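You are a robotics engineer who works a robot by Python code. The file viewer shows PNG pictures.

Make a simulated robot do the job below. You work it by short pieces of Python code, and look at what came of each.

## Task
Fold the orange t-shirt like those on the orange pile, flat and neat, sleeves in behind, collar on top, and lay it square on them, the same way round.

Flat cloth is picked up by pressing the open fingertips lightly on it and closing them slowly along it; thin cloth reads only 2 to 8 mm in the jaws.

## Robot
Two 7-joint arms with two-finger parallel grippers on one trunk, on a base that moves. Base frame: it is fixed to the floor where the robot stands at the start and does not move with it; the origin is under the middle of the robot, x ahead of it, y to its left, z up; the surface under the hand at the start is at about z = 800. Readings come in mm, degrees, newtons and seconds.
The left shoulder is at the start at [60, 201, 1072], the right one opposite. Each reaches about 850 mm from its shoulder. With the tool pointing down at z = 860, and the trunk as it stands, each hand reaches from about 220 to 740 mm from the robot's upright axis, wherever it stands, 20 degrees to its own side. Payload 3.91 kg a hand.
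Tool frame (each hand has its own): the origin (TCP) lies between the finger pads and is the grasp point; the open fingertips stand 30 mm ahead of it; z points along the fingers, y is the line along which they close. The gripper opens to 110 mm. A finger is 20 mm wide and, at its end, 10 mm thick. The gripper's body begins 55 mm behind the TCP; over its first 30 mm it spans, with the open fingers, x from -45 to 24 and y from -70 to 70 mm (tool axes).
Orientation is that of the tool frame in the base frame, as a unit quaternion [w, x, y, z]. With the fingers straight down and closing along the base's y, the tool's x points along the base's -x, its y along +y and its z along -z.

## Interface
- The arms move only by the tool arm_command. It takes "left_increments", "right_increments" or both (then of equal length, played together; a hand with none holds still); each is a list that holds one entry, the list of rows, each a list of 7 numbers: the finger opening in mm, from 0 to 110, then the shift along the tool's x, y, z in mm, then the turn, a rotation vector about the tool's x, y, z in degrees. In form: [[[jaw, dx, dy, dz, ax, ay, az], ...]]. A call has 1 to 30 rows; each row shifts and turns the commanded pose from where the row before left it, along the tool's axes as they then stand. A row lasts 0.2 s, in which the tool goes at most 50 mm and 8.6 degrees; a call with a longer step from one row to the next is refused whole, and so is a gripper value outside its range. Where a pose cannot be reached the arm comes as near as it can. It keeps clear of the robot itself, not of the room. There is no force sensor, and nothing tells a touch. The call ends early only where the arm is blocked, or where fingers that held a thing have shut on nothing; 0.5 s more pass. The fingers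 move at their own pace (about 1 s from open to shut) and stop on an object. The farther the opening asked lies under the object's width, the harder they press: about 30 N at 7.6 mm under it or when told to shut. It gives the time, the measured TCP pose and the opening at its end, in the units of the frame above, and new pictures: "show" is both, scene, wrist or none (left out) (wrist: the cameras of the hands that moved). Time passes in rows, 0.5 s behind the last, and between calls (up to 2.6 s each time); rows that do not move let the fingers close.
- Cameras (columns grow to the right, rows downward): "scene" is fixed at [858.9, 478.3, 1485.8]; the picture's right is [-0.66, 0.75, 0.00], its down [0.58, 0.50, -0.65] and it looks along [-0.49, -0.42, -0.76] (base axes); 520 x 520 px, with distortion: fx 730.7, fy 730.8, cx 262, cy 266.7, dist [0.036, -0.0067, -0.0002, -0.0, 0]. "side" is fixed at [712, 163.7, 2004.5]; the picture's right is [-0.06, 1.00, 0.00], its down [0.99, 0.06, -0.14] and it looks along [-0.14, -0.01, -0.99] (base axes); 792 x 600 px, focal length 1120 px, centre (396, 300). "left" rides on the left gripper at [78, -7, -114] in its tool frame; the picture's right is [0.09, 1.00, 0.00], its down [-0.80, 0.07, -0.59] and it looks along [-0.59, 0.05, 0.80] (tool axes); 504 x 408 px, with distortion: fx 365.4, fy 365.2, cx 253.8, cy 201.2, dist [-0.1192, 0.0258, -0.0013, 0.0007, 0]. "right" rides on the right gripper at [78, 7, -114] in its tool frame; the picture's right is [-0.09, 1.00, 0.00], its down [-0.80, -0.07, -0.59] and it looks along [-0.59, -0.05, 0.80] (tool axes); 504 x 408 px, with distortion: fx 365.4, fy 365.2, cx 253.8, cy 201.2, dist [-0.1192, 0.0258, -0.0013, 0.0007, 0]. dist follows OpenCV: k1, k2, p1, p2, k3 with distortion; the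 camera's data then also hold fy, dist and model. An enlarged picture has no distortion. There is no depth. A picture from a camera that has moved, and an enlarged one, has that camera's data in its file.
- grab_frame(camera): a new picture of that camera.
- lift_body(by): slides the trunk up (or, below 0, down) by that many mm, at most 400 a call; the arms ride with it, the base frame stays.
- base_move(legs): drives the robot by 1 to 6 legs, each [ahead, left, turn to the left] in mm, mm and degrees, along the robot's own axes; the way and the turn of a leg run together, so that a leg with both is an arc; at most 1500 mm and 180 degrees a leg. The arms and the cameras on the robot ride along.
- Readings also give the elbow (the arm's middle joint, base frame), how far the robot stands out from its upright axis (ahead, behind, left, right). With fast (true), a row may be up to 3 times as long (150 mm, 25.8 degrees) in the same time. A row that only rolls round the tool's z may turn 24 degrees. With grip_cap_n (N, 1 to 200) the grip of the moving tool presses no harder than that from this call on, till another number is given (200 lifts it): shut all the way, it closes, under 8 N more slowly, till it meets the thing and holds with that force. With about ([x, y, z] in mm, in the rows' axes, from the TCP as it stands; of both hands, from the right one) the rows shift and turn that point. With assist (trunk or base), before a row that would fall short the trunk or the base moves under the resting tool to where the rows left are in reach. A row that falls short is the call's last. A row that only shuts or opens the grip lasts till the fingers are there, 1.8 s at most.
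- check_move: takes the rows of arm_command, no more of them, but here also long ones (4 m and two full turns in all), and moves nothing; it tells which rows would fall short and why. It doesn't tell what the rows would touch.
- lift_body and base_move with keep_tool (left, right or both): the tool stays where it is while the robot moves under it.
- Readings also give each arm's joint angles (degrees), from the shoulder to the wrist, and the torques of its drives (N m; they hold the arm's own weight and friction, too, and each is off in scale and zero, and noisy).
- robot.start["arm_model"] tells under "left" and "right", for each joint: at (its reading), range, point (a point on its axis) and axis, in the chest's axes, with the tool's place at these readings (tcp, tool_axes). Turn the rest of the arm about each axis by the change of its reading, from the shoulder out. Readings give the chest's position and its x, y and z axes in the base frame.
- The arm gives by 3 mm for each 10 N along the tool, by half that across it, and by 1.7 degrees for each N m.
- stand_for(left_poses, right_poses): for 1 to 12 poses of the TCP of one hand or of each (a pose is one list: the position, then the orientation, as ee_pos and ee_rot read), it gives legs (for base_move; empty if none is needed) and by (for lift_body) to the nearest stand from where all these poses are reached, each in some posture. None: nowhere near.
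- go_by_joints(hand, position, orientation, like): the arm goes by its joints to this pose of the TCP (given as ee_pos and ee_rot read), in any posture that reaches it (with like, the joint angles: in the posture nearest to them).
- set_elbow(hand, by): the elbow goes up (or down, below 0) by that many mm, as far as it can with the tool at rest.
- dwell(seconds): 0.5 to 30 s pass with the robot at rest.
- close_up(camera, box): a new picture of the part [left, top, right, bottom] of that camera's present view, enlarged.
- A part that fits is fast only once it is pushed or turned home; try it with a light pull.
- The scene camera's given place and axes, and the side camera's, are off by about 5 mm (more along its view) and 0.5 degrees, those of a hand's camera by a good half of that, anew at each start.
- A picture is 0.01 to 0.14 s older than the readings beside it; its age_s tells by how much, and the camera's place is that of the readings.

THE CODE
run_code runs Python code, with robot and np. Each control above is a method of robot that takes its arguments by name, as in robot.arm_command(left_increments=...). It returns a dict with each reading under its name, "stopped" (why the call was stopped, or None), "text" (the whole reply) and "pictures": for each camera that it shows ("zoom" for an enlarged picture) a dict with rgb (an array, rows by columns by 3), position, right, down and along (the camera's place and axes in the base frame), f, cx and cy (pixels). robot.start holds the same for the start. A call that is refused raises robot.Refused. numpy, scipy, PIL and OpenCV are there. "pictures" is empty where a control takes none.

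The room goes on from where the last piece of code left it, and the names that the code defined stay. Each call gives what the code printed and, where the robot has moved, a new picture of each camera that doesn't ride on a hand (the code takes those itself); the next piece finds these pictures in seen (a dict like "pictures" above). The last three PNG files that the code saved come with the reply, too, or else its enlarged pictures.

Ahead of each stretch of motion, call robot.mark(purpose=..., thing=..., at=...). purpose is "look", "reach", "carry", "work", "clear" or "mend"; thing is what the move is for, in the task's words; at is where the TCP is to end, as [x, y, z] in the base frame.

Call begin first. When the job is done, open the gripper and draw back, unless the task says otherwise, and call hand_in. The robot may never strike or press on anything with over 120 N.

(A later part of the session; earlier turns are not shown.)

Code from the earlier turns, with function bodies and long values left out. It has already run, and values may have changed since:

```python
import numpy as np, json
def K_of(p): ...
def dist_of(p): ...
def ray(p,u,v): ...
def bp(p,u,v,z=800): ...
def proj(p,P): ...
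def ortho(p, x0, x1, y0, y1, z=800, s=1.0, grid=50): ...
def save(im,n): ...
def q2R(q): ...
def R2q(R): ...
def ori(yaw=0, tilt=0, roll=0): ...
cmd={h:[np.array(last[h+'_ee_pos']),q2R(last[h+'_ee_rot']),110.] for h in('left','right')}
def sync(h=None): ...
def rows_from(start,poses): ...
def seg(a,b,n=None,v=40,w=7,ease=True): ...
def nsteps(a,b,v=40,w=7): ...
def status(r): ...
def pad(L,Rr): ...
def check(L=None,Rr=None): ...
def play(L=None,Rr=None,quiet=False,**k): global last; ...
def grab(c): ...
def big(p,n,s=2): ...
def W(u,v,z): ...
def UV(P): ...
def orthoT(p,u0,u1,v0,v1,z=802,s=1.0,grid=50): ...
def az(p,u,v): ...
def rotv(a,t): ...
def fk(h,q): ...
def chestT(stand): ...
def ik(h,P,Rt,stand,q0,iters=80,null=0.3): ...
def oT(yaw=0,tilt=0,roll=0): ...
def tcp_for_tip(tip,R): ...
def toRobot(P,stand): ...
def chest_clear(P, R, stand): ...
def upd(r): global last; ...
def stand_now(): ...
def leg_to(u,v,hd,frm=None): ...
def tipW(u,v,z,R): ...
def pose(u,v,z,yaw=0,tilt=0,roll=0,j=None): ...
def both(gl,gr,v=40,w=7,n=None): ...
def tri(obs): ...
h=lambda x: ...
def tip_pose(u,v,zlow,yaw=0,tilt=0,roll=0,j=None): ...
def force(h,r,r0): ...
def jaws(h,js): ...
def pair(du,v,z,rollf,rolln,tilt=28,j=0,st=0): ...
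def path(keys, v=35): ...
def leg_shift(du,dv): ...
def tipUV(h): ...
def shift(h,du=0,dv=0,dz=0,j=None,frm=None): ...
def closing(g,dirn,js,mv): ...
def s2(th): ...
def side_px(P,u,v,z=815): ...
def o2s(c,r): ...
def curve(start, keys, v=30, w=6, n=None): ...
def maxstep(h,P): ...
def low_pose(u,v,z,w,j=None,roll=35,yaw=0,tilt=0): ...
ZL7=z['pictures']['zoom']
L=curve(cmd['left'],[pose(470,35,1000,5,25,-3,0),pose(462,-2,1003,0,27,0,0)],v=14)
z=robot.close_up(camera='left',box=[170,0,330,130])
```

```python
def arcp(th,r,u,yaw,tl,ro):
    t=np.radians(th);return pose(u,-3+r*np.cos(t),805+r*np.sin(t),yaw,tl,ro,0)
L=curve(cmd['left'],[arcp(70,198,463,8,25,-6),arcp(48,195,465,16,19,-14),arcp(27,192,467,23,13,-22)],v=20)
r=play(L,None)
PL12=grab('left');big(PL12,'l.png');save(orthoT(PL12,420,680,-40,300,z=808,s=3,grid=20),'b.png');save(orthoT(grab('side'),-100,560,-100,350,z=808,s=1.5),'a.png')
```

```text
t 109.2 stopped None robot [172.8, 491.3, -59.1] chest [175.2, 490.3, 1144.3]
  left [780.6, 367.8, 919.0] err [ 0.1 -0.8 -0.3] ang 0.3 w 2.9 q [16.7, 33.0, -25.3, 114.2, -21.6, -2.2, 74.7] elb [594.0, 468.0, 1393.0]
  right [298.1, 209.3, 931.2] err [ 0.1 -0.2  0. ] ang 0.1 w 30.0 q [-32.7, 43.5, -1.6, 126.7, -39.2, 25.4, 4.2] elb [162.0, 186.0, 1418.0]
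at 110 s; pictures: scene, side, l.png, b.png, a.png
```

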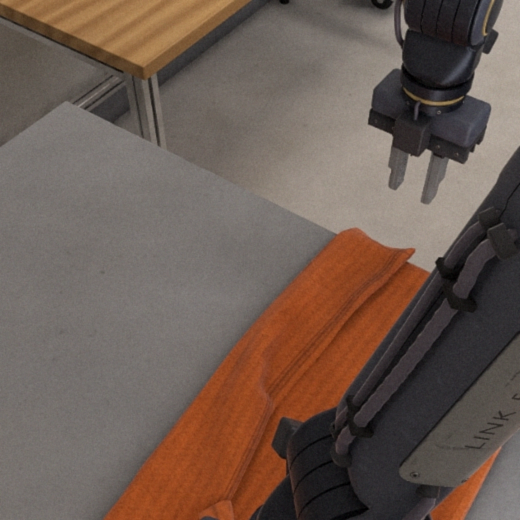

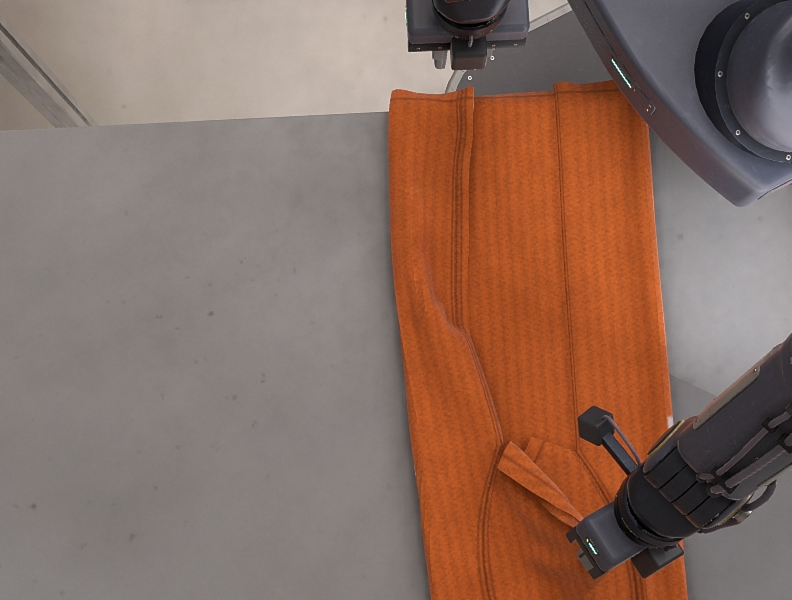

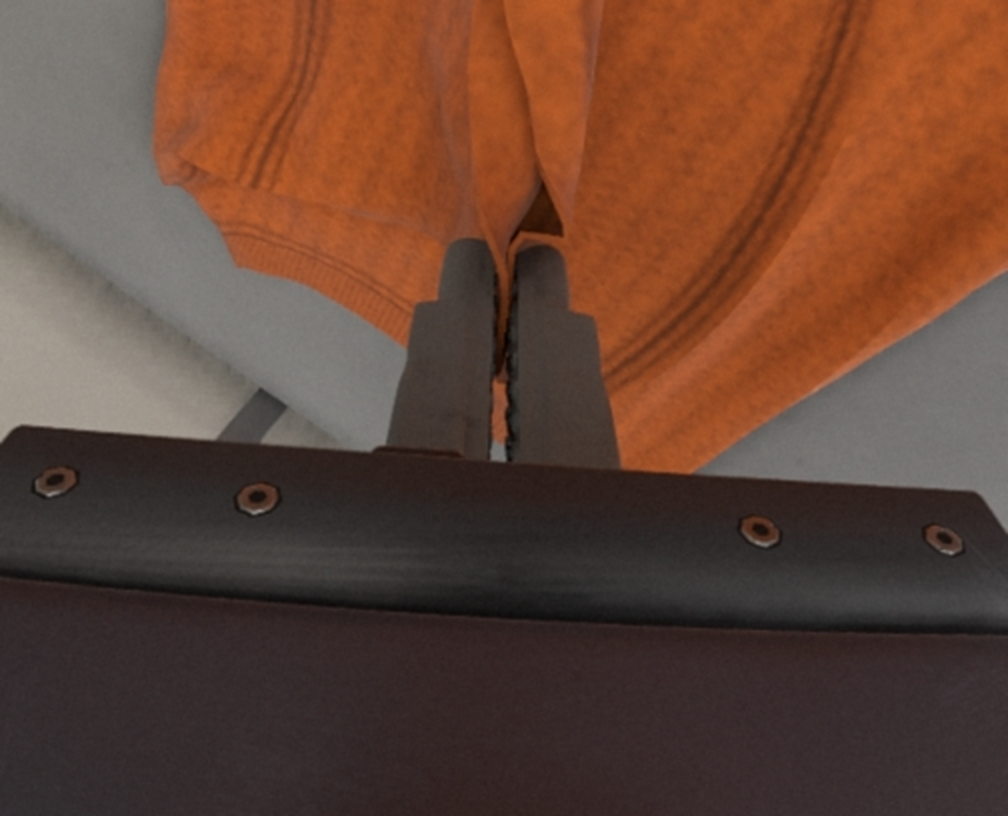

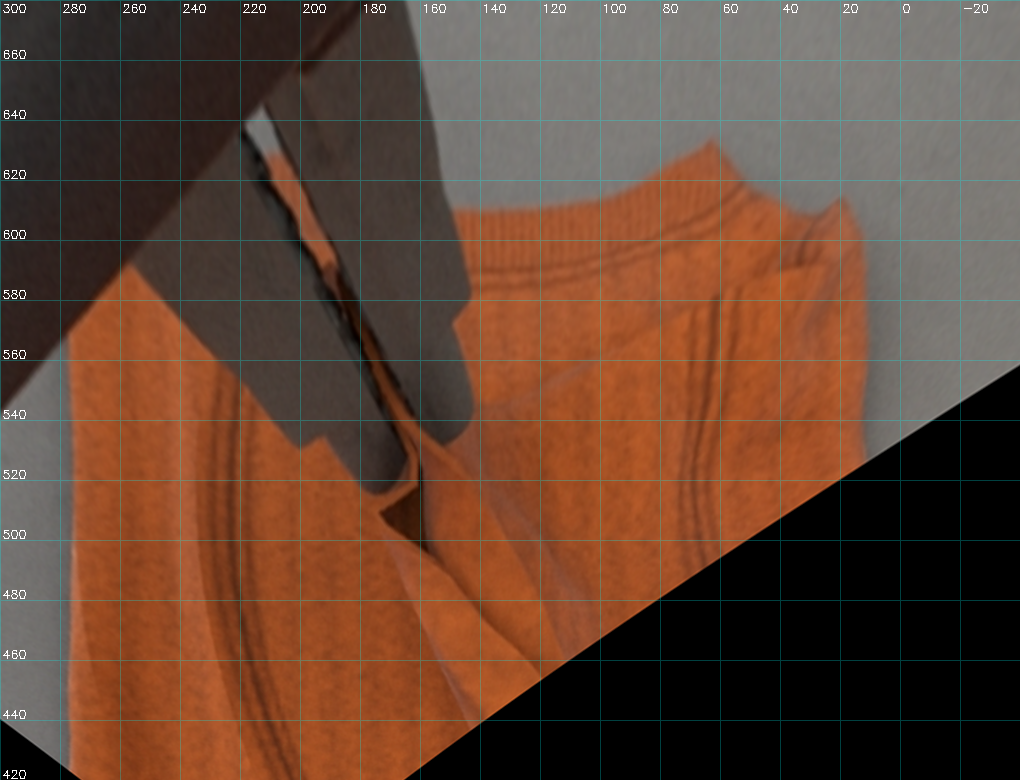

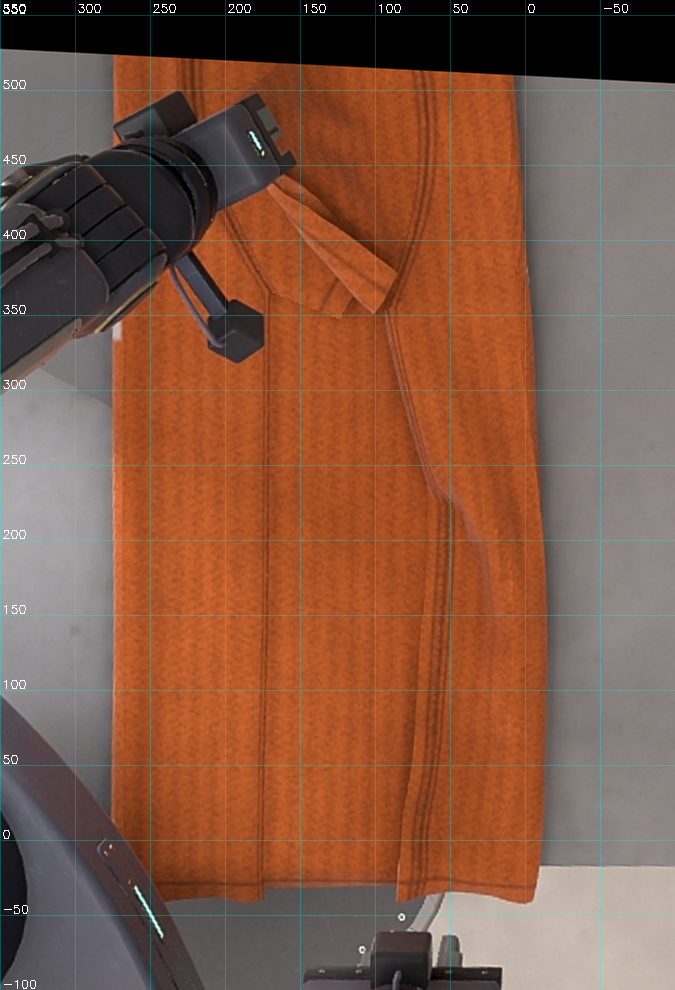

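```python
L=curve(cmd['left'],[arcp(50,178,468,17,18,-14),arcp(80,166,468,6,24,-4)],v=18)
r=play(L,None)
PL13=grab('left');big(PL13,'l.png');save(orthoT(PL13,420,680,-40,300,z=808,s=3,grid=20),'b.png');save(orthoT(grab('side'),-100,560,-100,350,z=808,s=1.5),'a.png')
```

```text
t 112.4 stopped None robot [172.8, 491.3, -59.1] chest [175.0, 489.6, 1144.9]
  left [795.8, 219.5, 995.5] err [-0.2 -0.8 -0.3] ang 0.3 w 2.9 q [-10.2, 43.4, -34.0, 87.9, -26.4, 34.7, 77.8] elb [534.0, 371.0, 1390.0]
  right [297.7, 209.0, 931.1] err [-0.3 -0.5 -0.1] ang 0.1 w 30.0 q [-32.9, 43.6, -1.7, 126.8, -39.3, 25.2, 4.4] elb [162.0, 186.0, 1418.0]
at 113 s; pictures: scene, side, l.png, b.png, a.png
```

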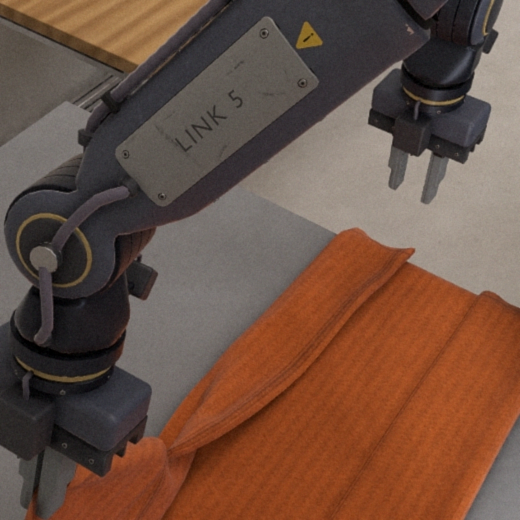

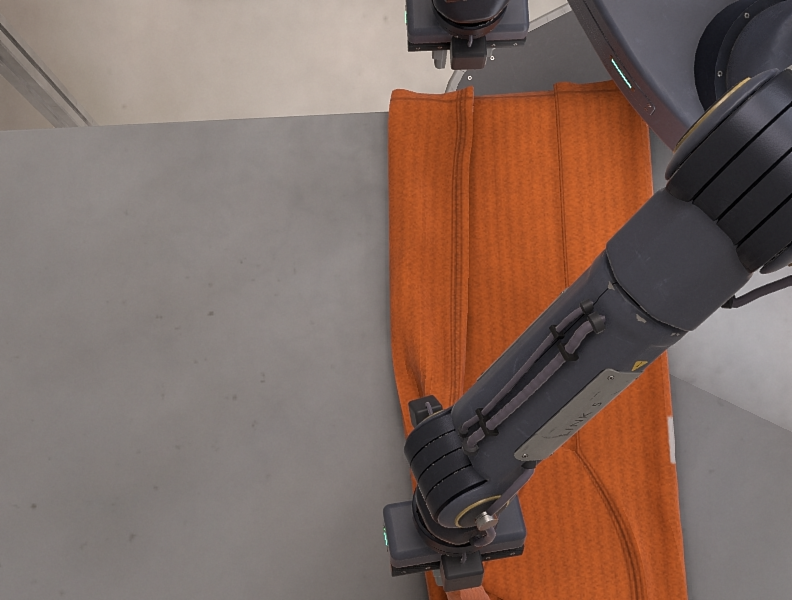

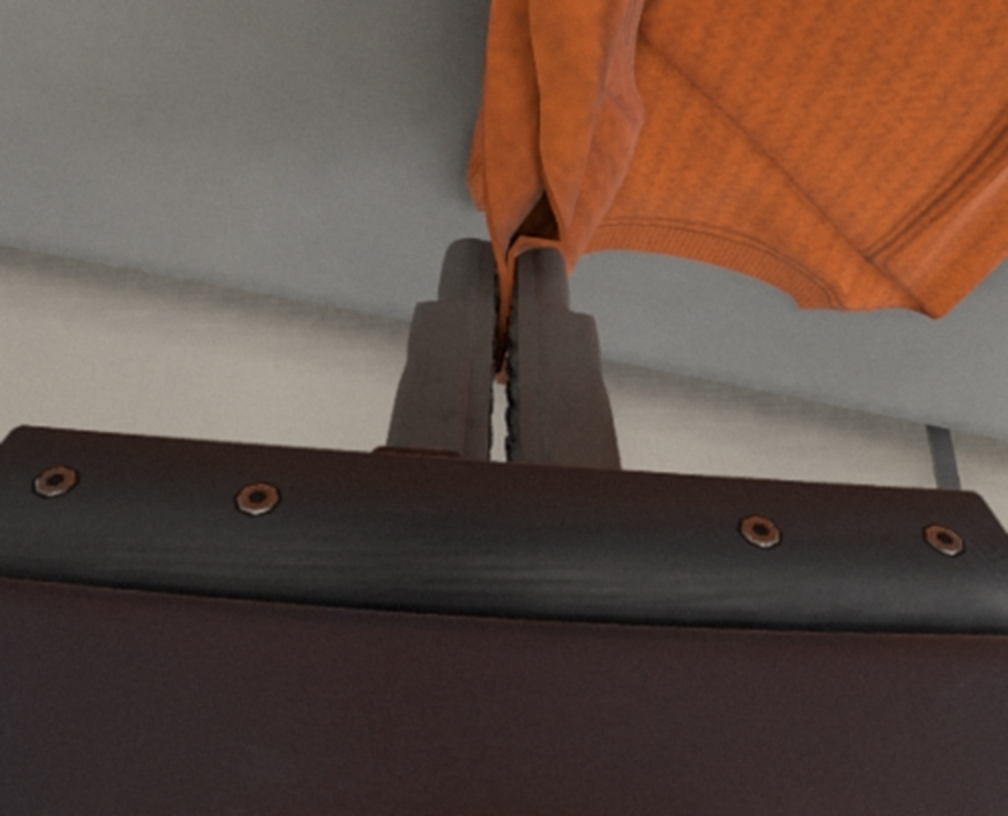

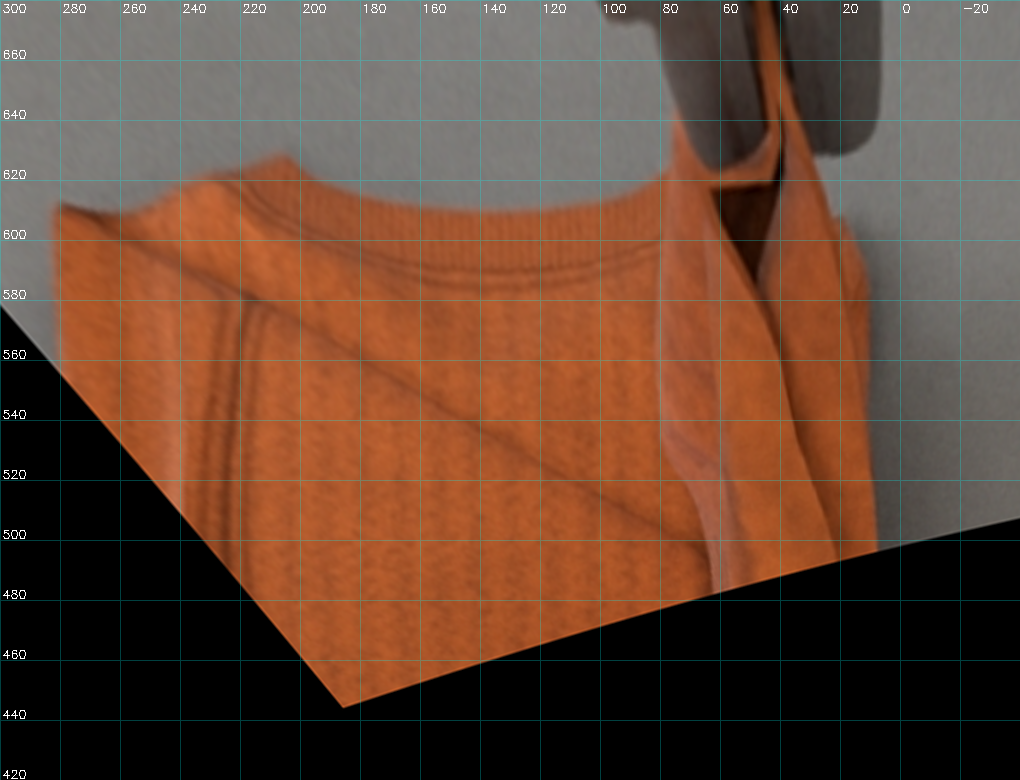

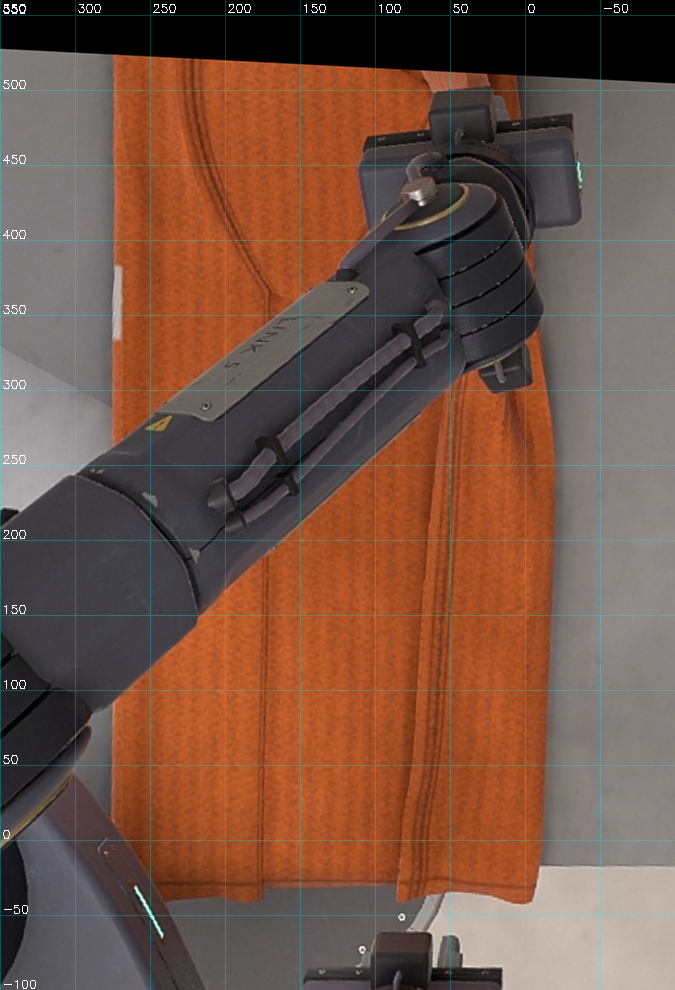

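```python
L=curve(cmd['left'],[pose(465,0,986,0,26,0,0),pose(464,-40,980,-6,25,2,0),pose(464,-78,962,-12,23,4,0)],n=11)
Rr=curve(cmd['right'],[pose(130,30,925,0,0,0,44)],n=11)
c=check(L,Rr)
if 'every row is in reach' in c['text']:
    robot.mark(purpose='mend',thing='orange t-shirt: straighten the second side fold',at=Rr[-1][0].round().tolist())
    r=play(L,Rr)
    PL14=grab('left');PR14=grab('right');Ps14=grab('scene');Pd14=grab('side');big(PL14,'l.png');big(PR14,'r.png');save(orthoT(Pd14,-100,560,-150,350,z=808,s=1.5),'a.png')
```

```text
every row is in reach
t 115.6 stopped None robot [172.8, 491.3, -59.1] chest [175.5, 489.4, 1144.9]
  left [803.8, 116.1, 989.2] err [-0.1 -0.5 -0.3] ang 0.3 w 2.9 q [-6.1, 55.7, -24.2, 63.7, -25.2, 49.1, 59.4] elb [552.0, 325.0, 1334.0]
  right [471.6, 188.3, 955.0] err [-0.3  0.2  0. ] ang 0.4 w 43.9 q [-33.9, 58.7, 7.8, 89.5, -29.8, 49.1, -3.7] elb [233.0, 178.0, 1365.0]
at 116 s; pictures: scene, side, l.png, r.png, a.png
```

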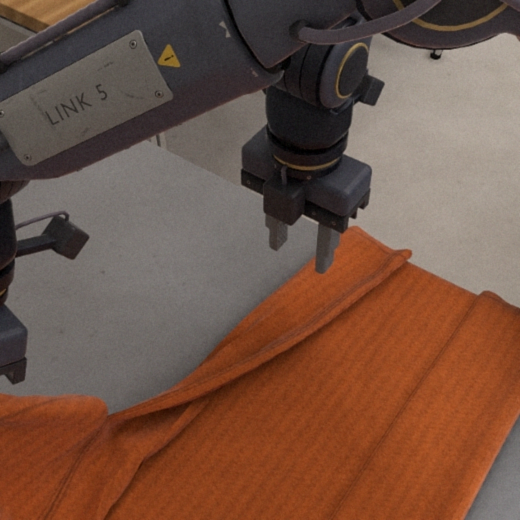

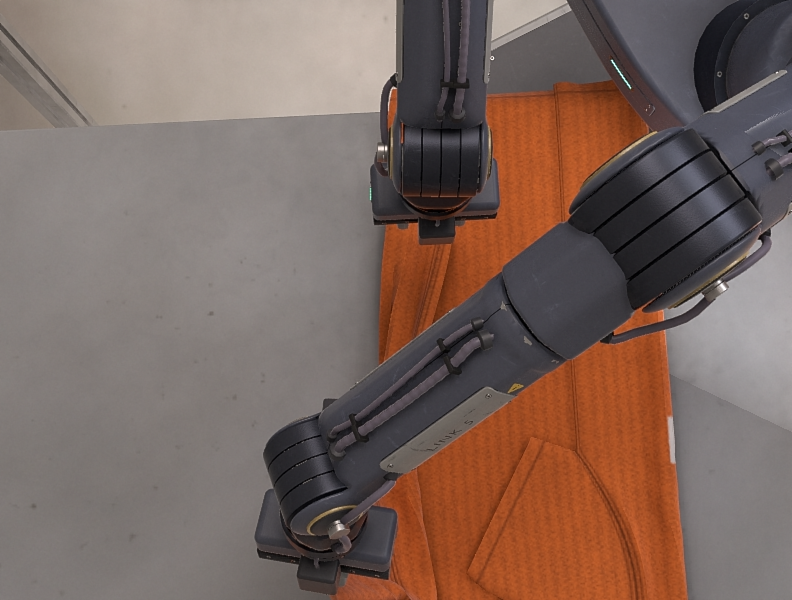

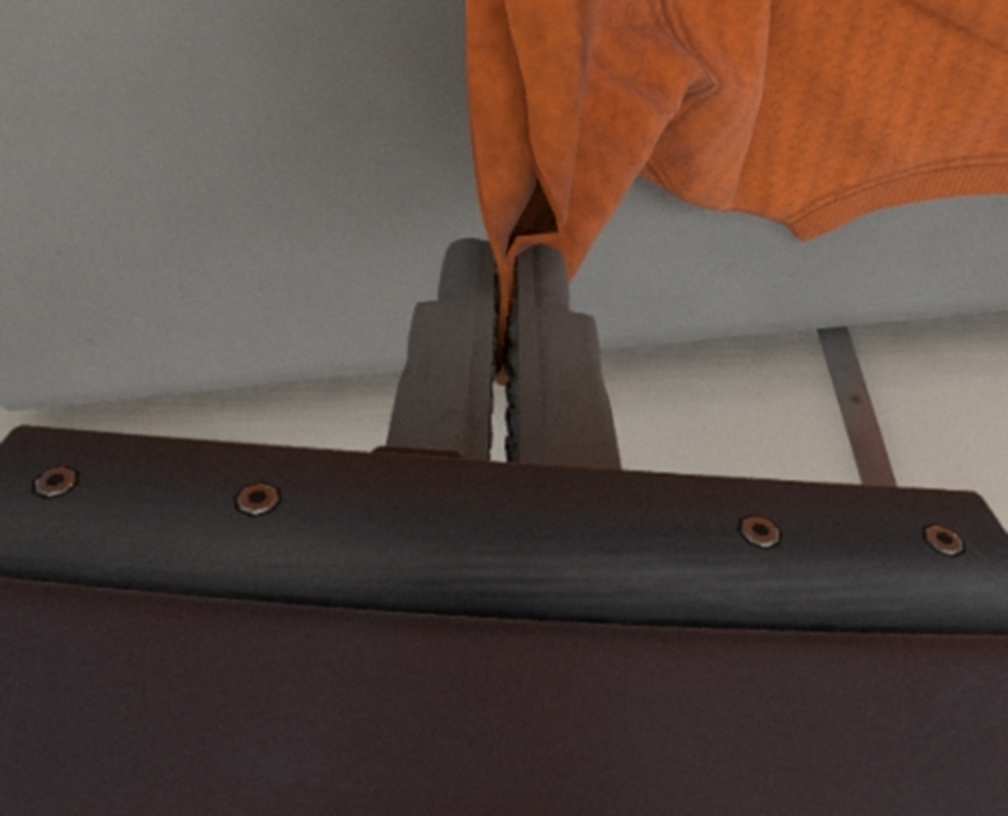

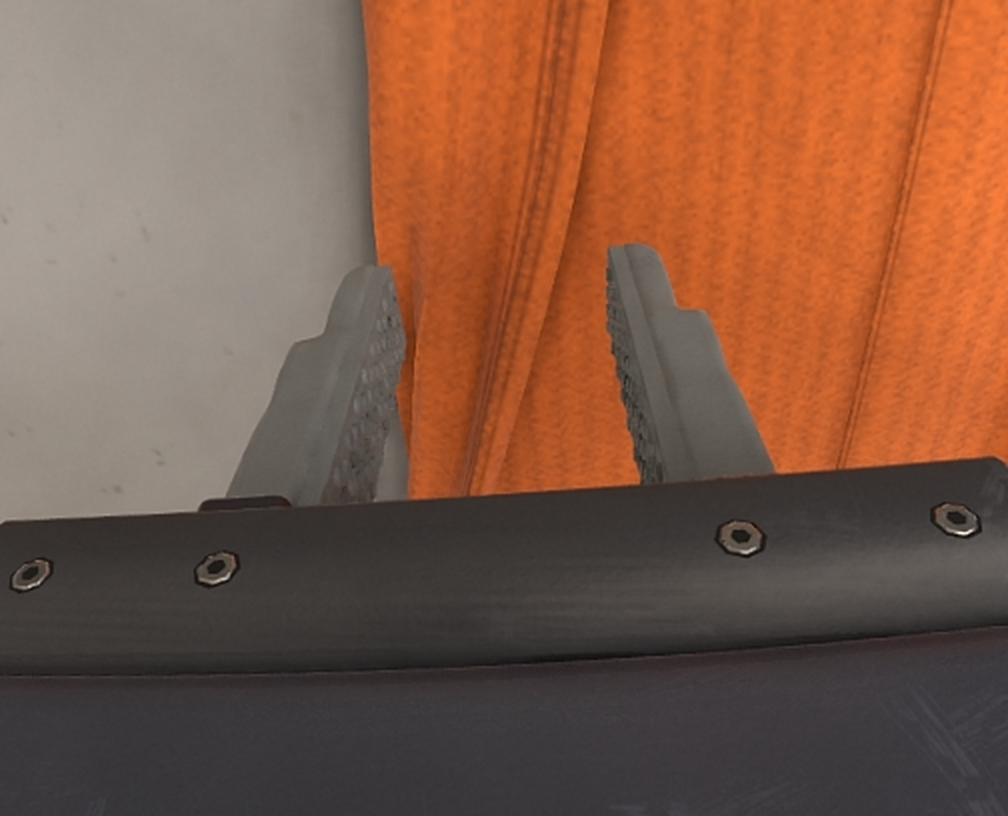

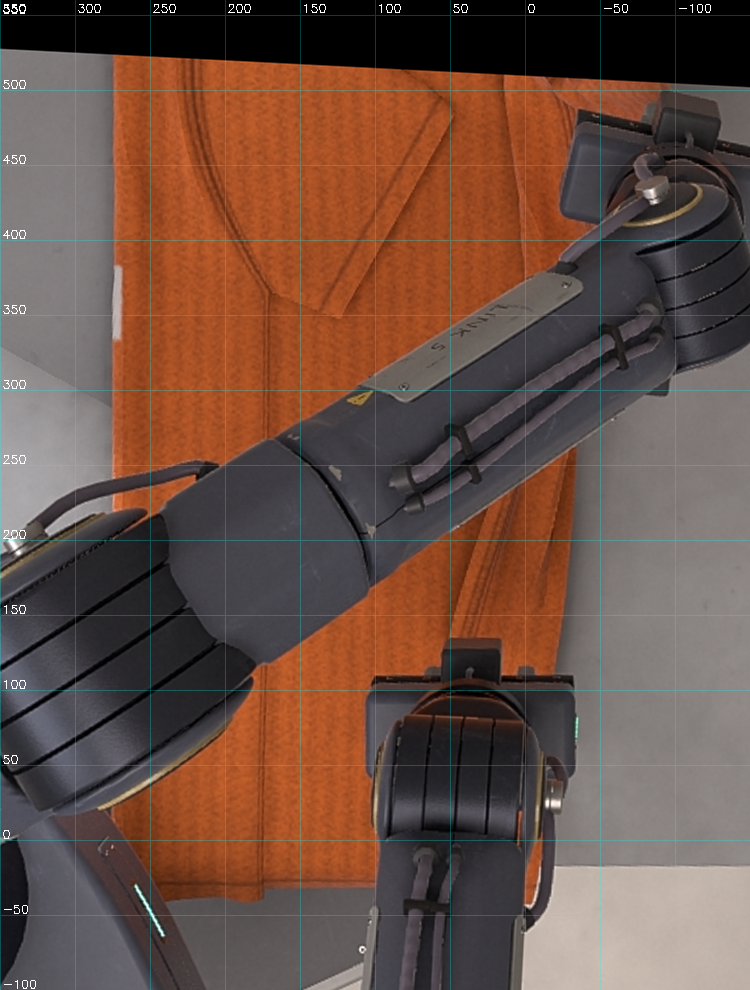

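```python
z=robot.close_up(camera='left',box=[260,0,420,140]);ZL8=z['pictures']['zoom'];big(ZL8,'a.png')
z=robot.close_up(camera='scene',box=[0,280,300,520]);ZC=z['pictures']['zoom'];big(ZC,'b.png')
save(orthoT(PL14,440,680,-100,200,z=805,s=3,grid=20),'c.png')
```

```text
at 116 s; pictures: a.png, b.png, c.png
```

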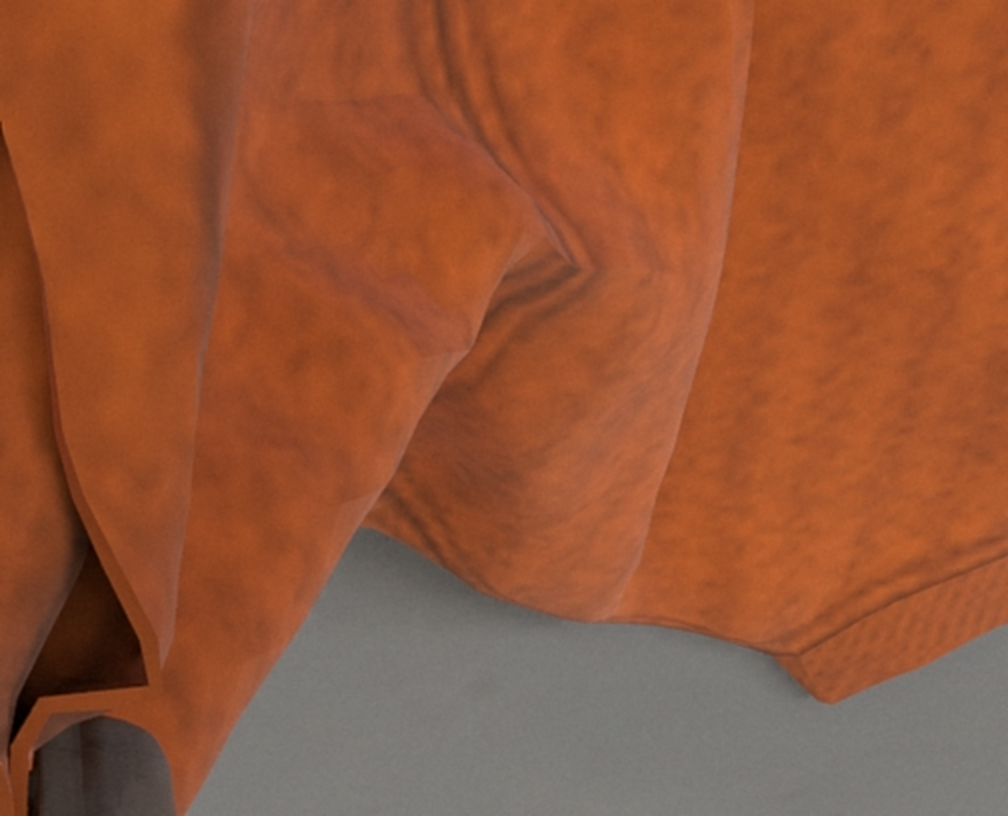

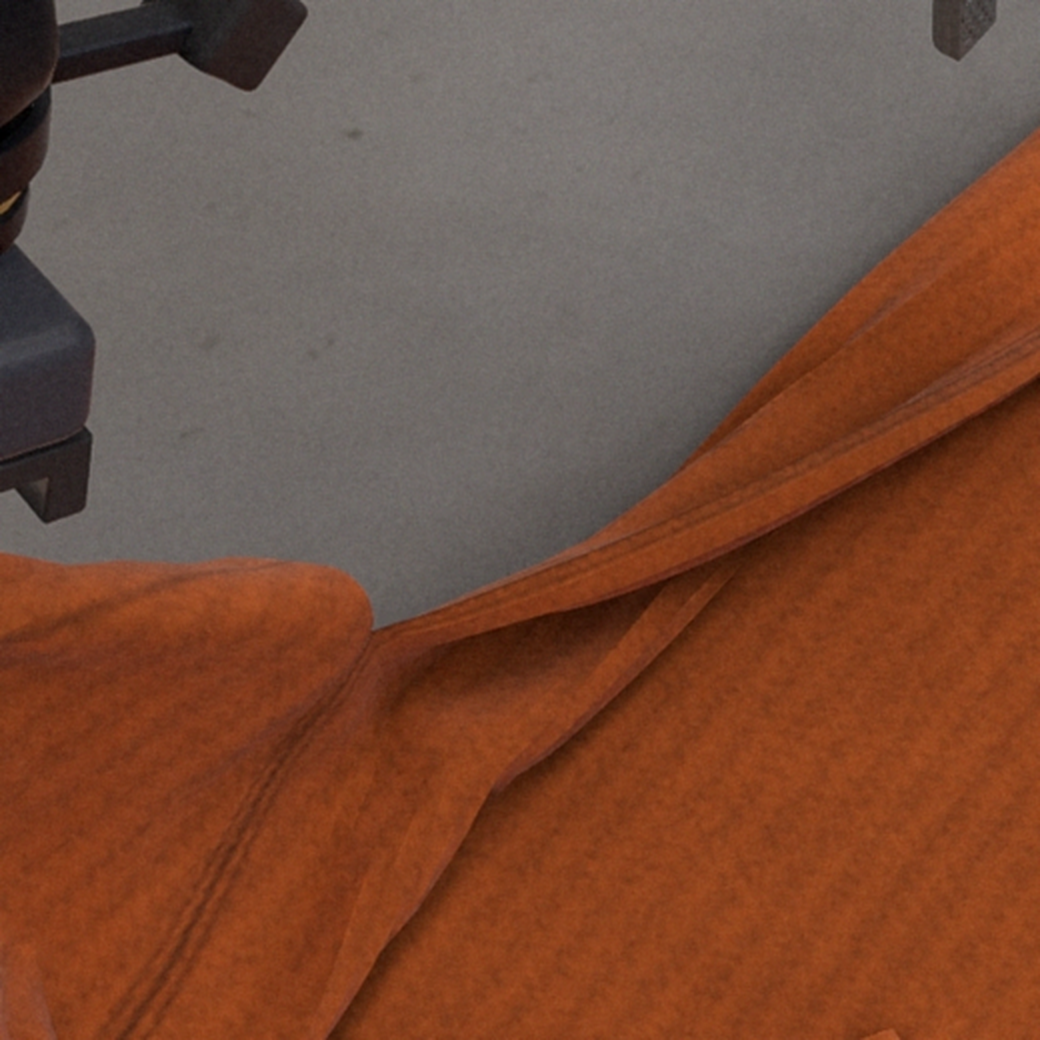

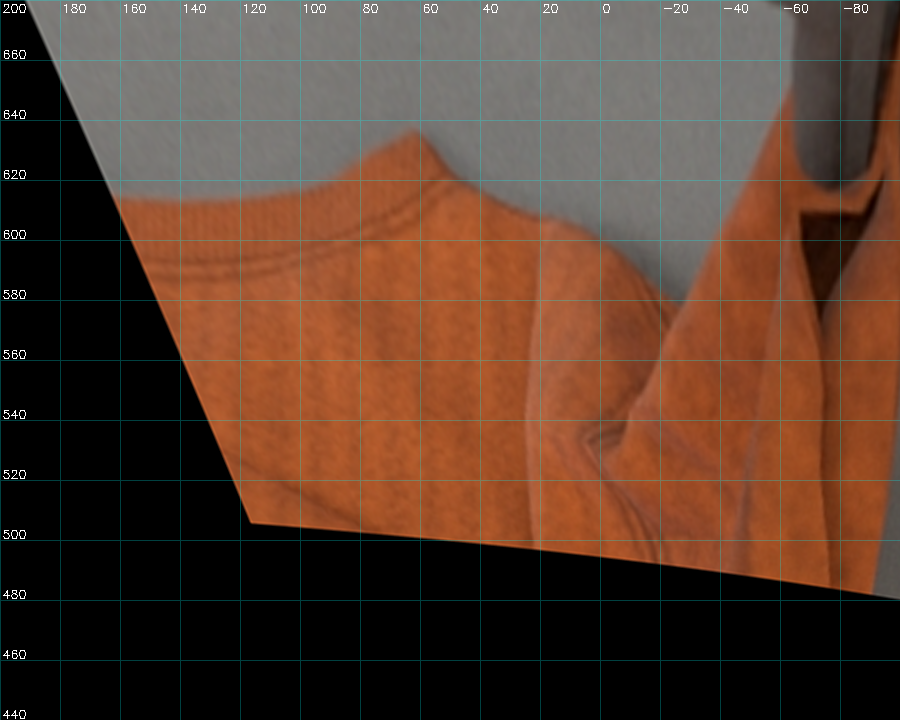

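```python
L=curve(cmd['left'],[pose(464,-115,955,-16,20,6,0),pose(464,-148,932,-21,17,8,0)],v=14)
c=check(L,None)
if 'every row is in reach' in c['text']:
    r=play(L,None)
    PL15=grab('left');PR15=grab('right');Ps15=grab('scene');Pd15=grab('side');big(PL15,'l.png');big(PR15,'r.png');save(orthoT(PL15,440,680,-200,150,z=805,s=3,grid=20),'c.png')
```

```text
every row is in reach
t 117.9 stopped None robot [172.8, 491.3, -59.1] chest [175.6, 489.2, 1144.9]
  left [814.4, 45.4, 959.9] err [ 0.5 -0.8 -0.5] ang 0.2 w 2.9 q [0.2, 73.6, -17.5, 29.9, -21.4, 68.0, 44.5] elb [573.0, 283.0, 1235.0]
  right [471.6, 188.2, 955.1] err [-0.3  0.1  0.1] ang 0.3 w 43.9 q [-33.9, 58.7, 7.8, 89.6, -29.8, 49.0, -3.7] elb [233.0, 178.0, 1365.0]
at 118 s; pictures: scene, side, l.png, r.png, c.png
```

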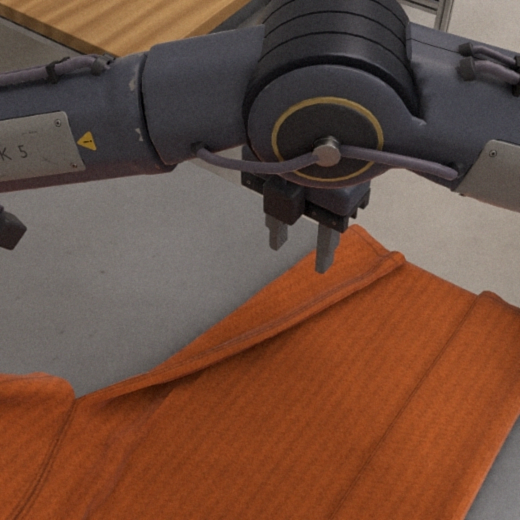

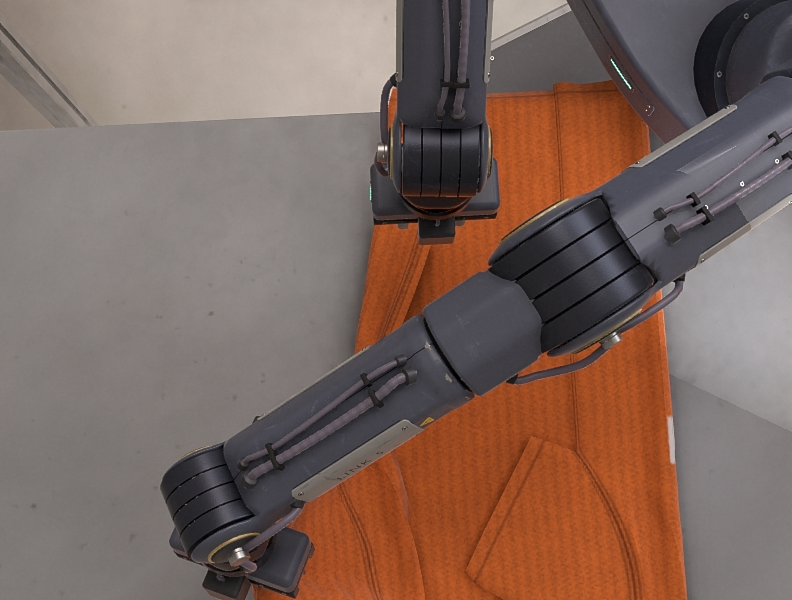

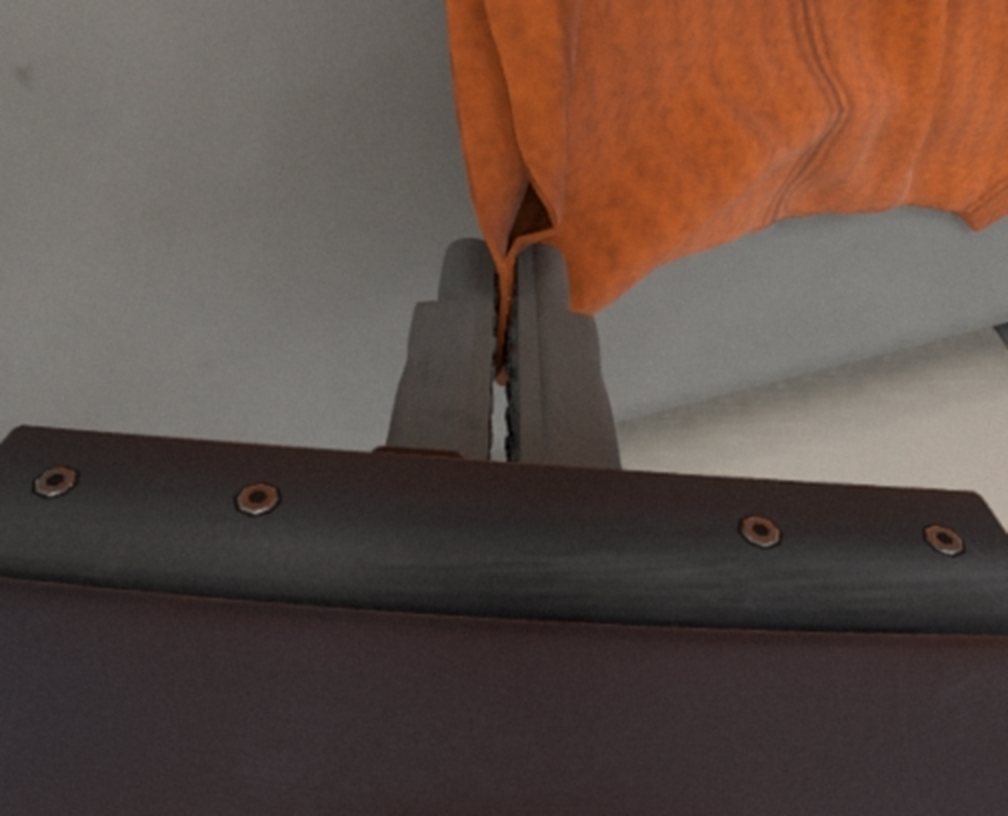

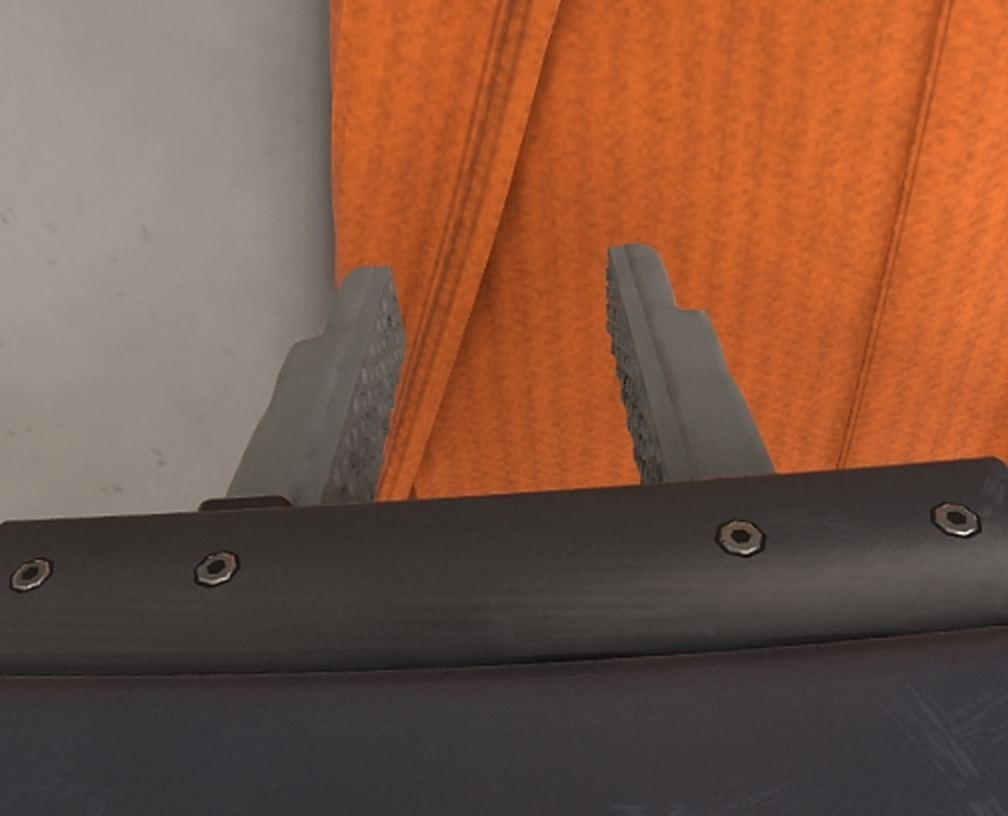

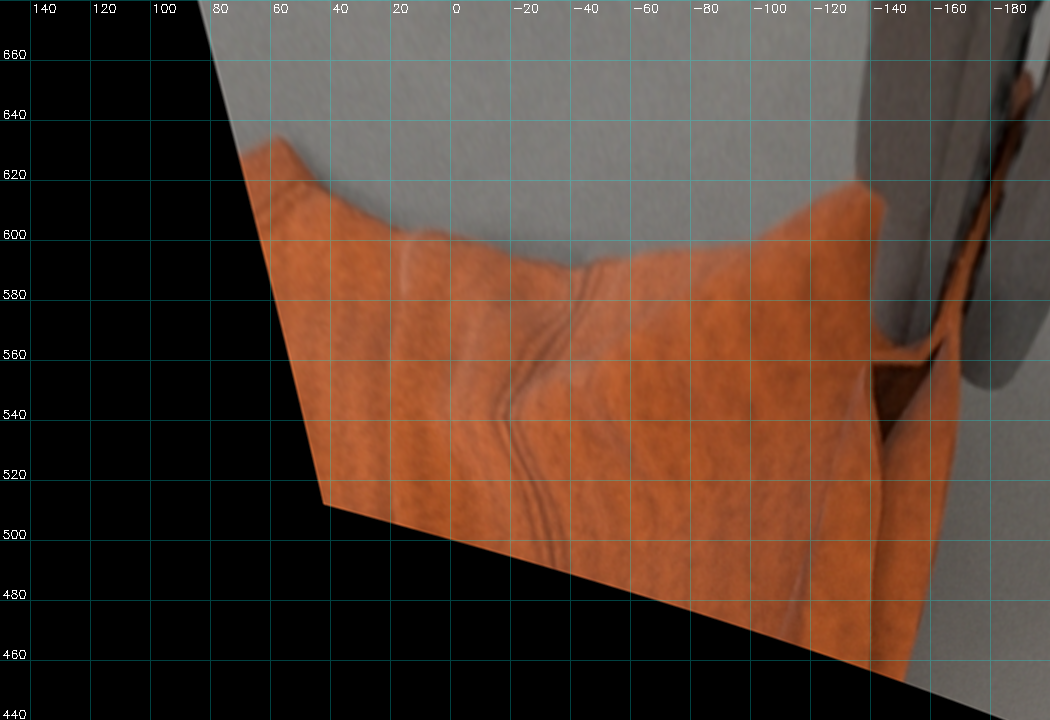

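```python
z=robot.close_up(camera='scene',box=[60,200,420,440]);ZC=z['pictures']['zoom'];big(ZC,'b.png')
z=robot.close_up(camera='right',box=[140,0,330,250]);ZR=z['pictures']['zoom'];big(ZR,'a.png')
def edge3d(pa,ptsa,pb,ptsb):
    # points of view a against the polyline of view b
    out=[];ptsb=np.array(ptsb,float)
    for a in ptsa:
        best=None
        for zz in np.arange(800,900,.5):
            P=bp(pa,*a,z=zz);q=proj(pb,P)[0]
            d=min(np.linalg.norm(q-(ptsb[i]+np.clip((q-ptsb[i])@(ptsb[i+1]-ptsb[i])/np.sum((ptsb[i+1]-ptsb[i])**2),0,1)*(ptsb[i+1]-ptsb[i]))) for i in range(len(ptsb)-1))
            if best is None or d<best[0]: best=(d,UV(P).round(1))
        out.append(best)
    return out
for o in edge3d(PR15,[(h(558),h(2)),(h(527),h(120)),(h(493),h(240)),(h(455),h(365)),(h(413),h(490))],Ps15,[(404,262),(330,307),(250,345),(190,374),(150,386),(80,400)]): print(o)
print(UV(bp(Ps15,492,292,z=812)),UV(bp(Pd15,*proj(Pd15,W(0,0,800))[0],z=800)))
```

```text
(np.float64(0.0831616616217779), array([ 85.2,  49.8, 812.5]))
(np.float64(0.06265998617177695), array([120.2,  37.3, 819. ]))
(np.float64(0.05919447694189137), array([160.2,  22.2, 824.5]))
(np.float64(0.12595544501261413), array([208.8,   2.8, 830. ]))
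(np.float64(0.11795158468521161), array([267.7, -22.8, 836.5]))
[-42.66164231 193.46219535 812.        ] [-5.07836681e-02  6.45429610e-02  8.00000000e+02]
at 118 s; pictures: b.png, a.png
```

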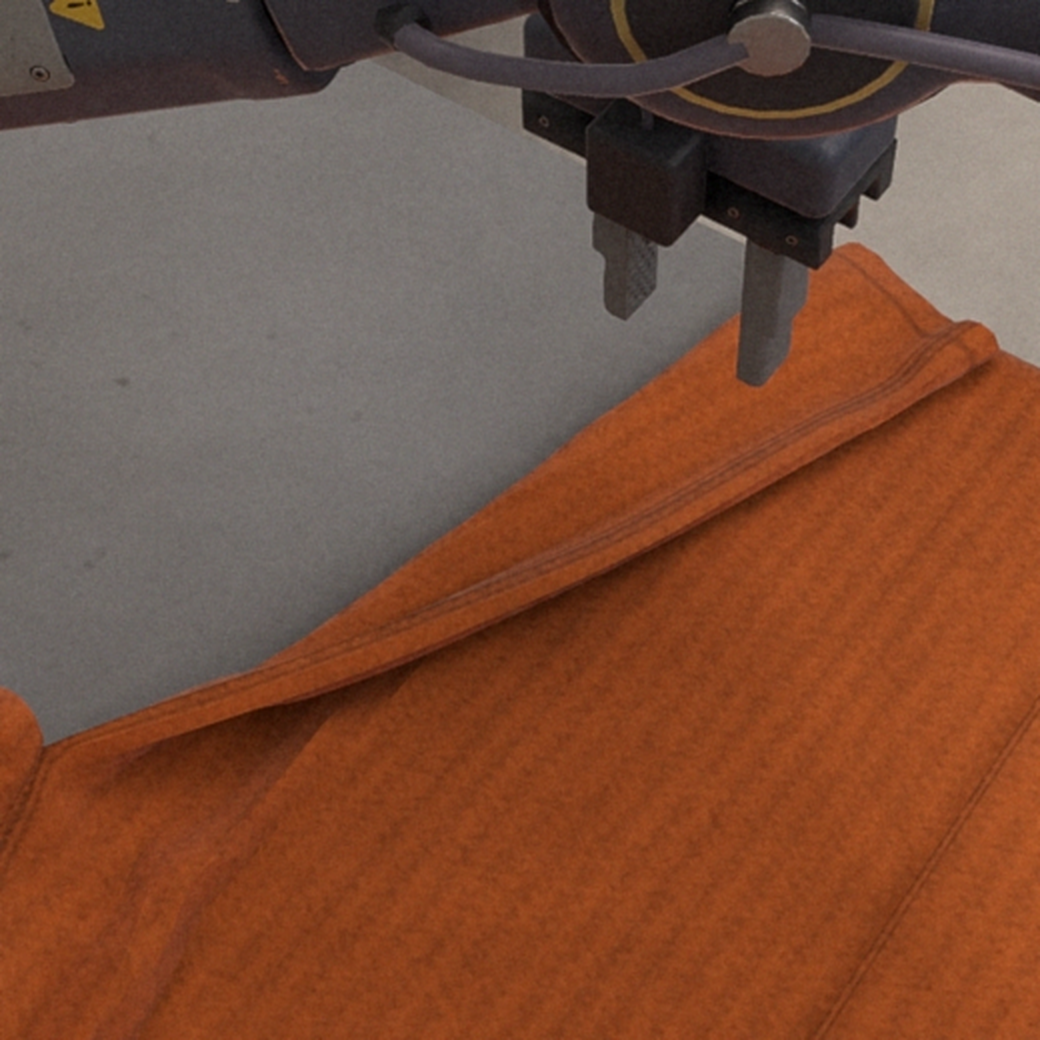

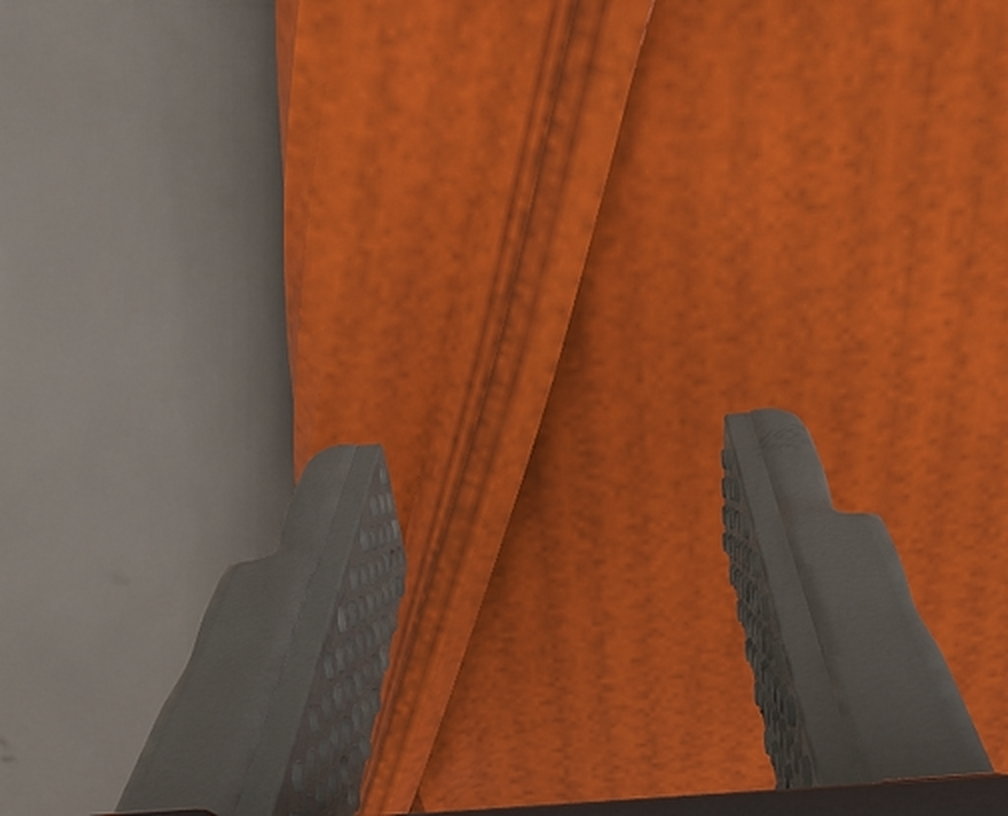

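```python
E=np.array([185.,12.5]);NN=np.array([np.sin(np.radians(21)),np.cos(np.radians(21))])
def lowR(s,z,w,j=None):
    R=oT(-21,0,-35);p=E+s*NN;return (W(p[0],p[1],z)-w/2*R[:,1]-30*R[:,2],R,w if j is None else j)
Rr=curve(cmd['right'],[lowR(22,850,38),lowR(14,815,38),lowR(-12,814.5,38)],v=[22,12,9])
g=Rr[-1]
Rr+=[shift(None,0,0,dz,j,frm=g) for dz,j in zip([.3,1,2,3,4,5,5.3,5.6],[32,26,20,14,8,0,0,0])]
print(maxstep('right',Rr));c=check(None,Rr)
if 'every row is in reach' in c['text']:
    robot.mark(purpose='mend',thing='orange t-shirt: edge of the second side flap',at=Rr[-1][0].round().tolist())
    r=play(None,Rr);print(tipUV('right'))
    big(grab('right'),'r.png');z=robot.close_up(camera='scene',box=[60,200,420,440]);big(z['pictures']['zoom'],'b.png')
```

```text
(np.float64(13.9), np.float64(5.8))
every row is in reach
t 123.9 stopped None robot [172.8, 491.3, -59.1] chest [176.1, 489.5, 1144.2]
  left [814.6, 45.4, 960.0] err [ 0.7 -0.8 -0.4] ang 0.2 w 2.9 q [0.2, 73.5, -17.5, 29.9, -21.4, 68.1, 44.5] elb [573.0, 283.0, 1234.0]
  right [526.3, 166.8, 855.1] err [ 0.4  0.1 -0.5] ang 0.3 w 2.2 q [-54.8, 86.4, -10.9, 68.5, -44.5, 56.2, 38.7] elb [347.0, 299.0, 1259.0]
[175.1 -13.2 831. ]
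at 124 s; pictures: scene, side, r.png, b.png
```

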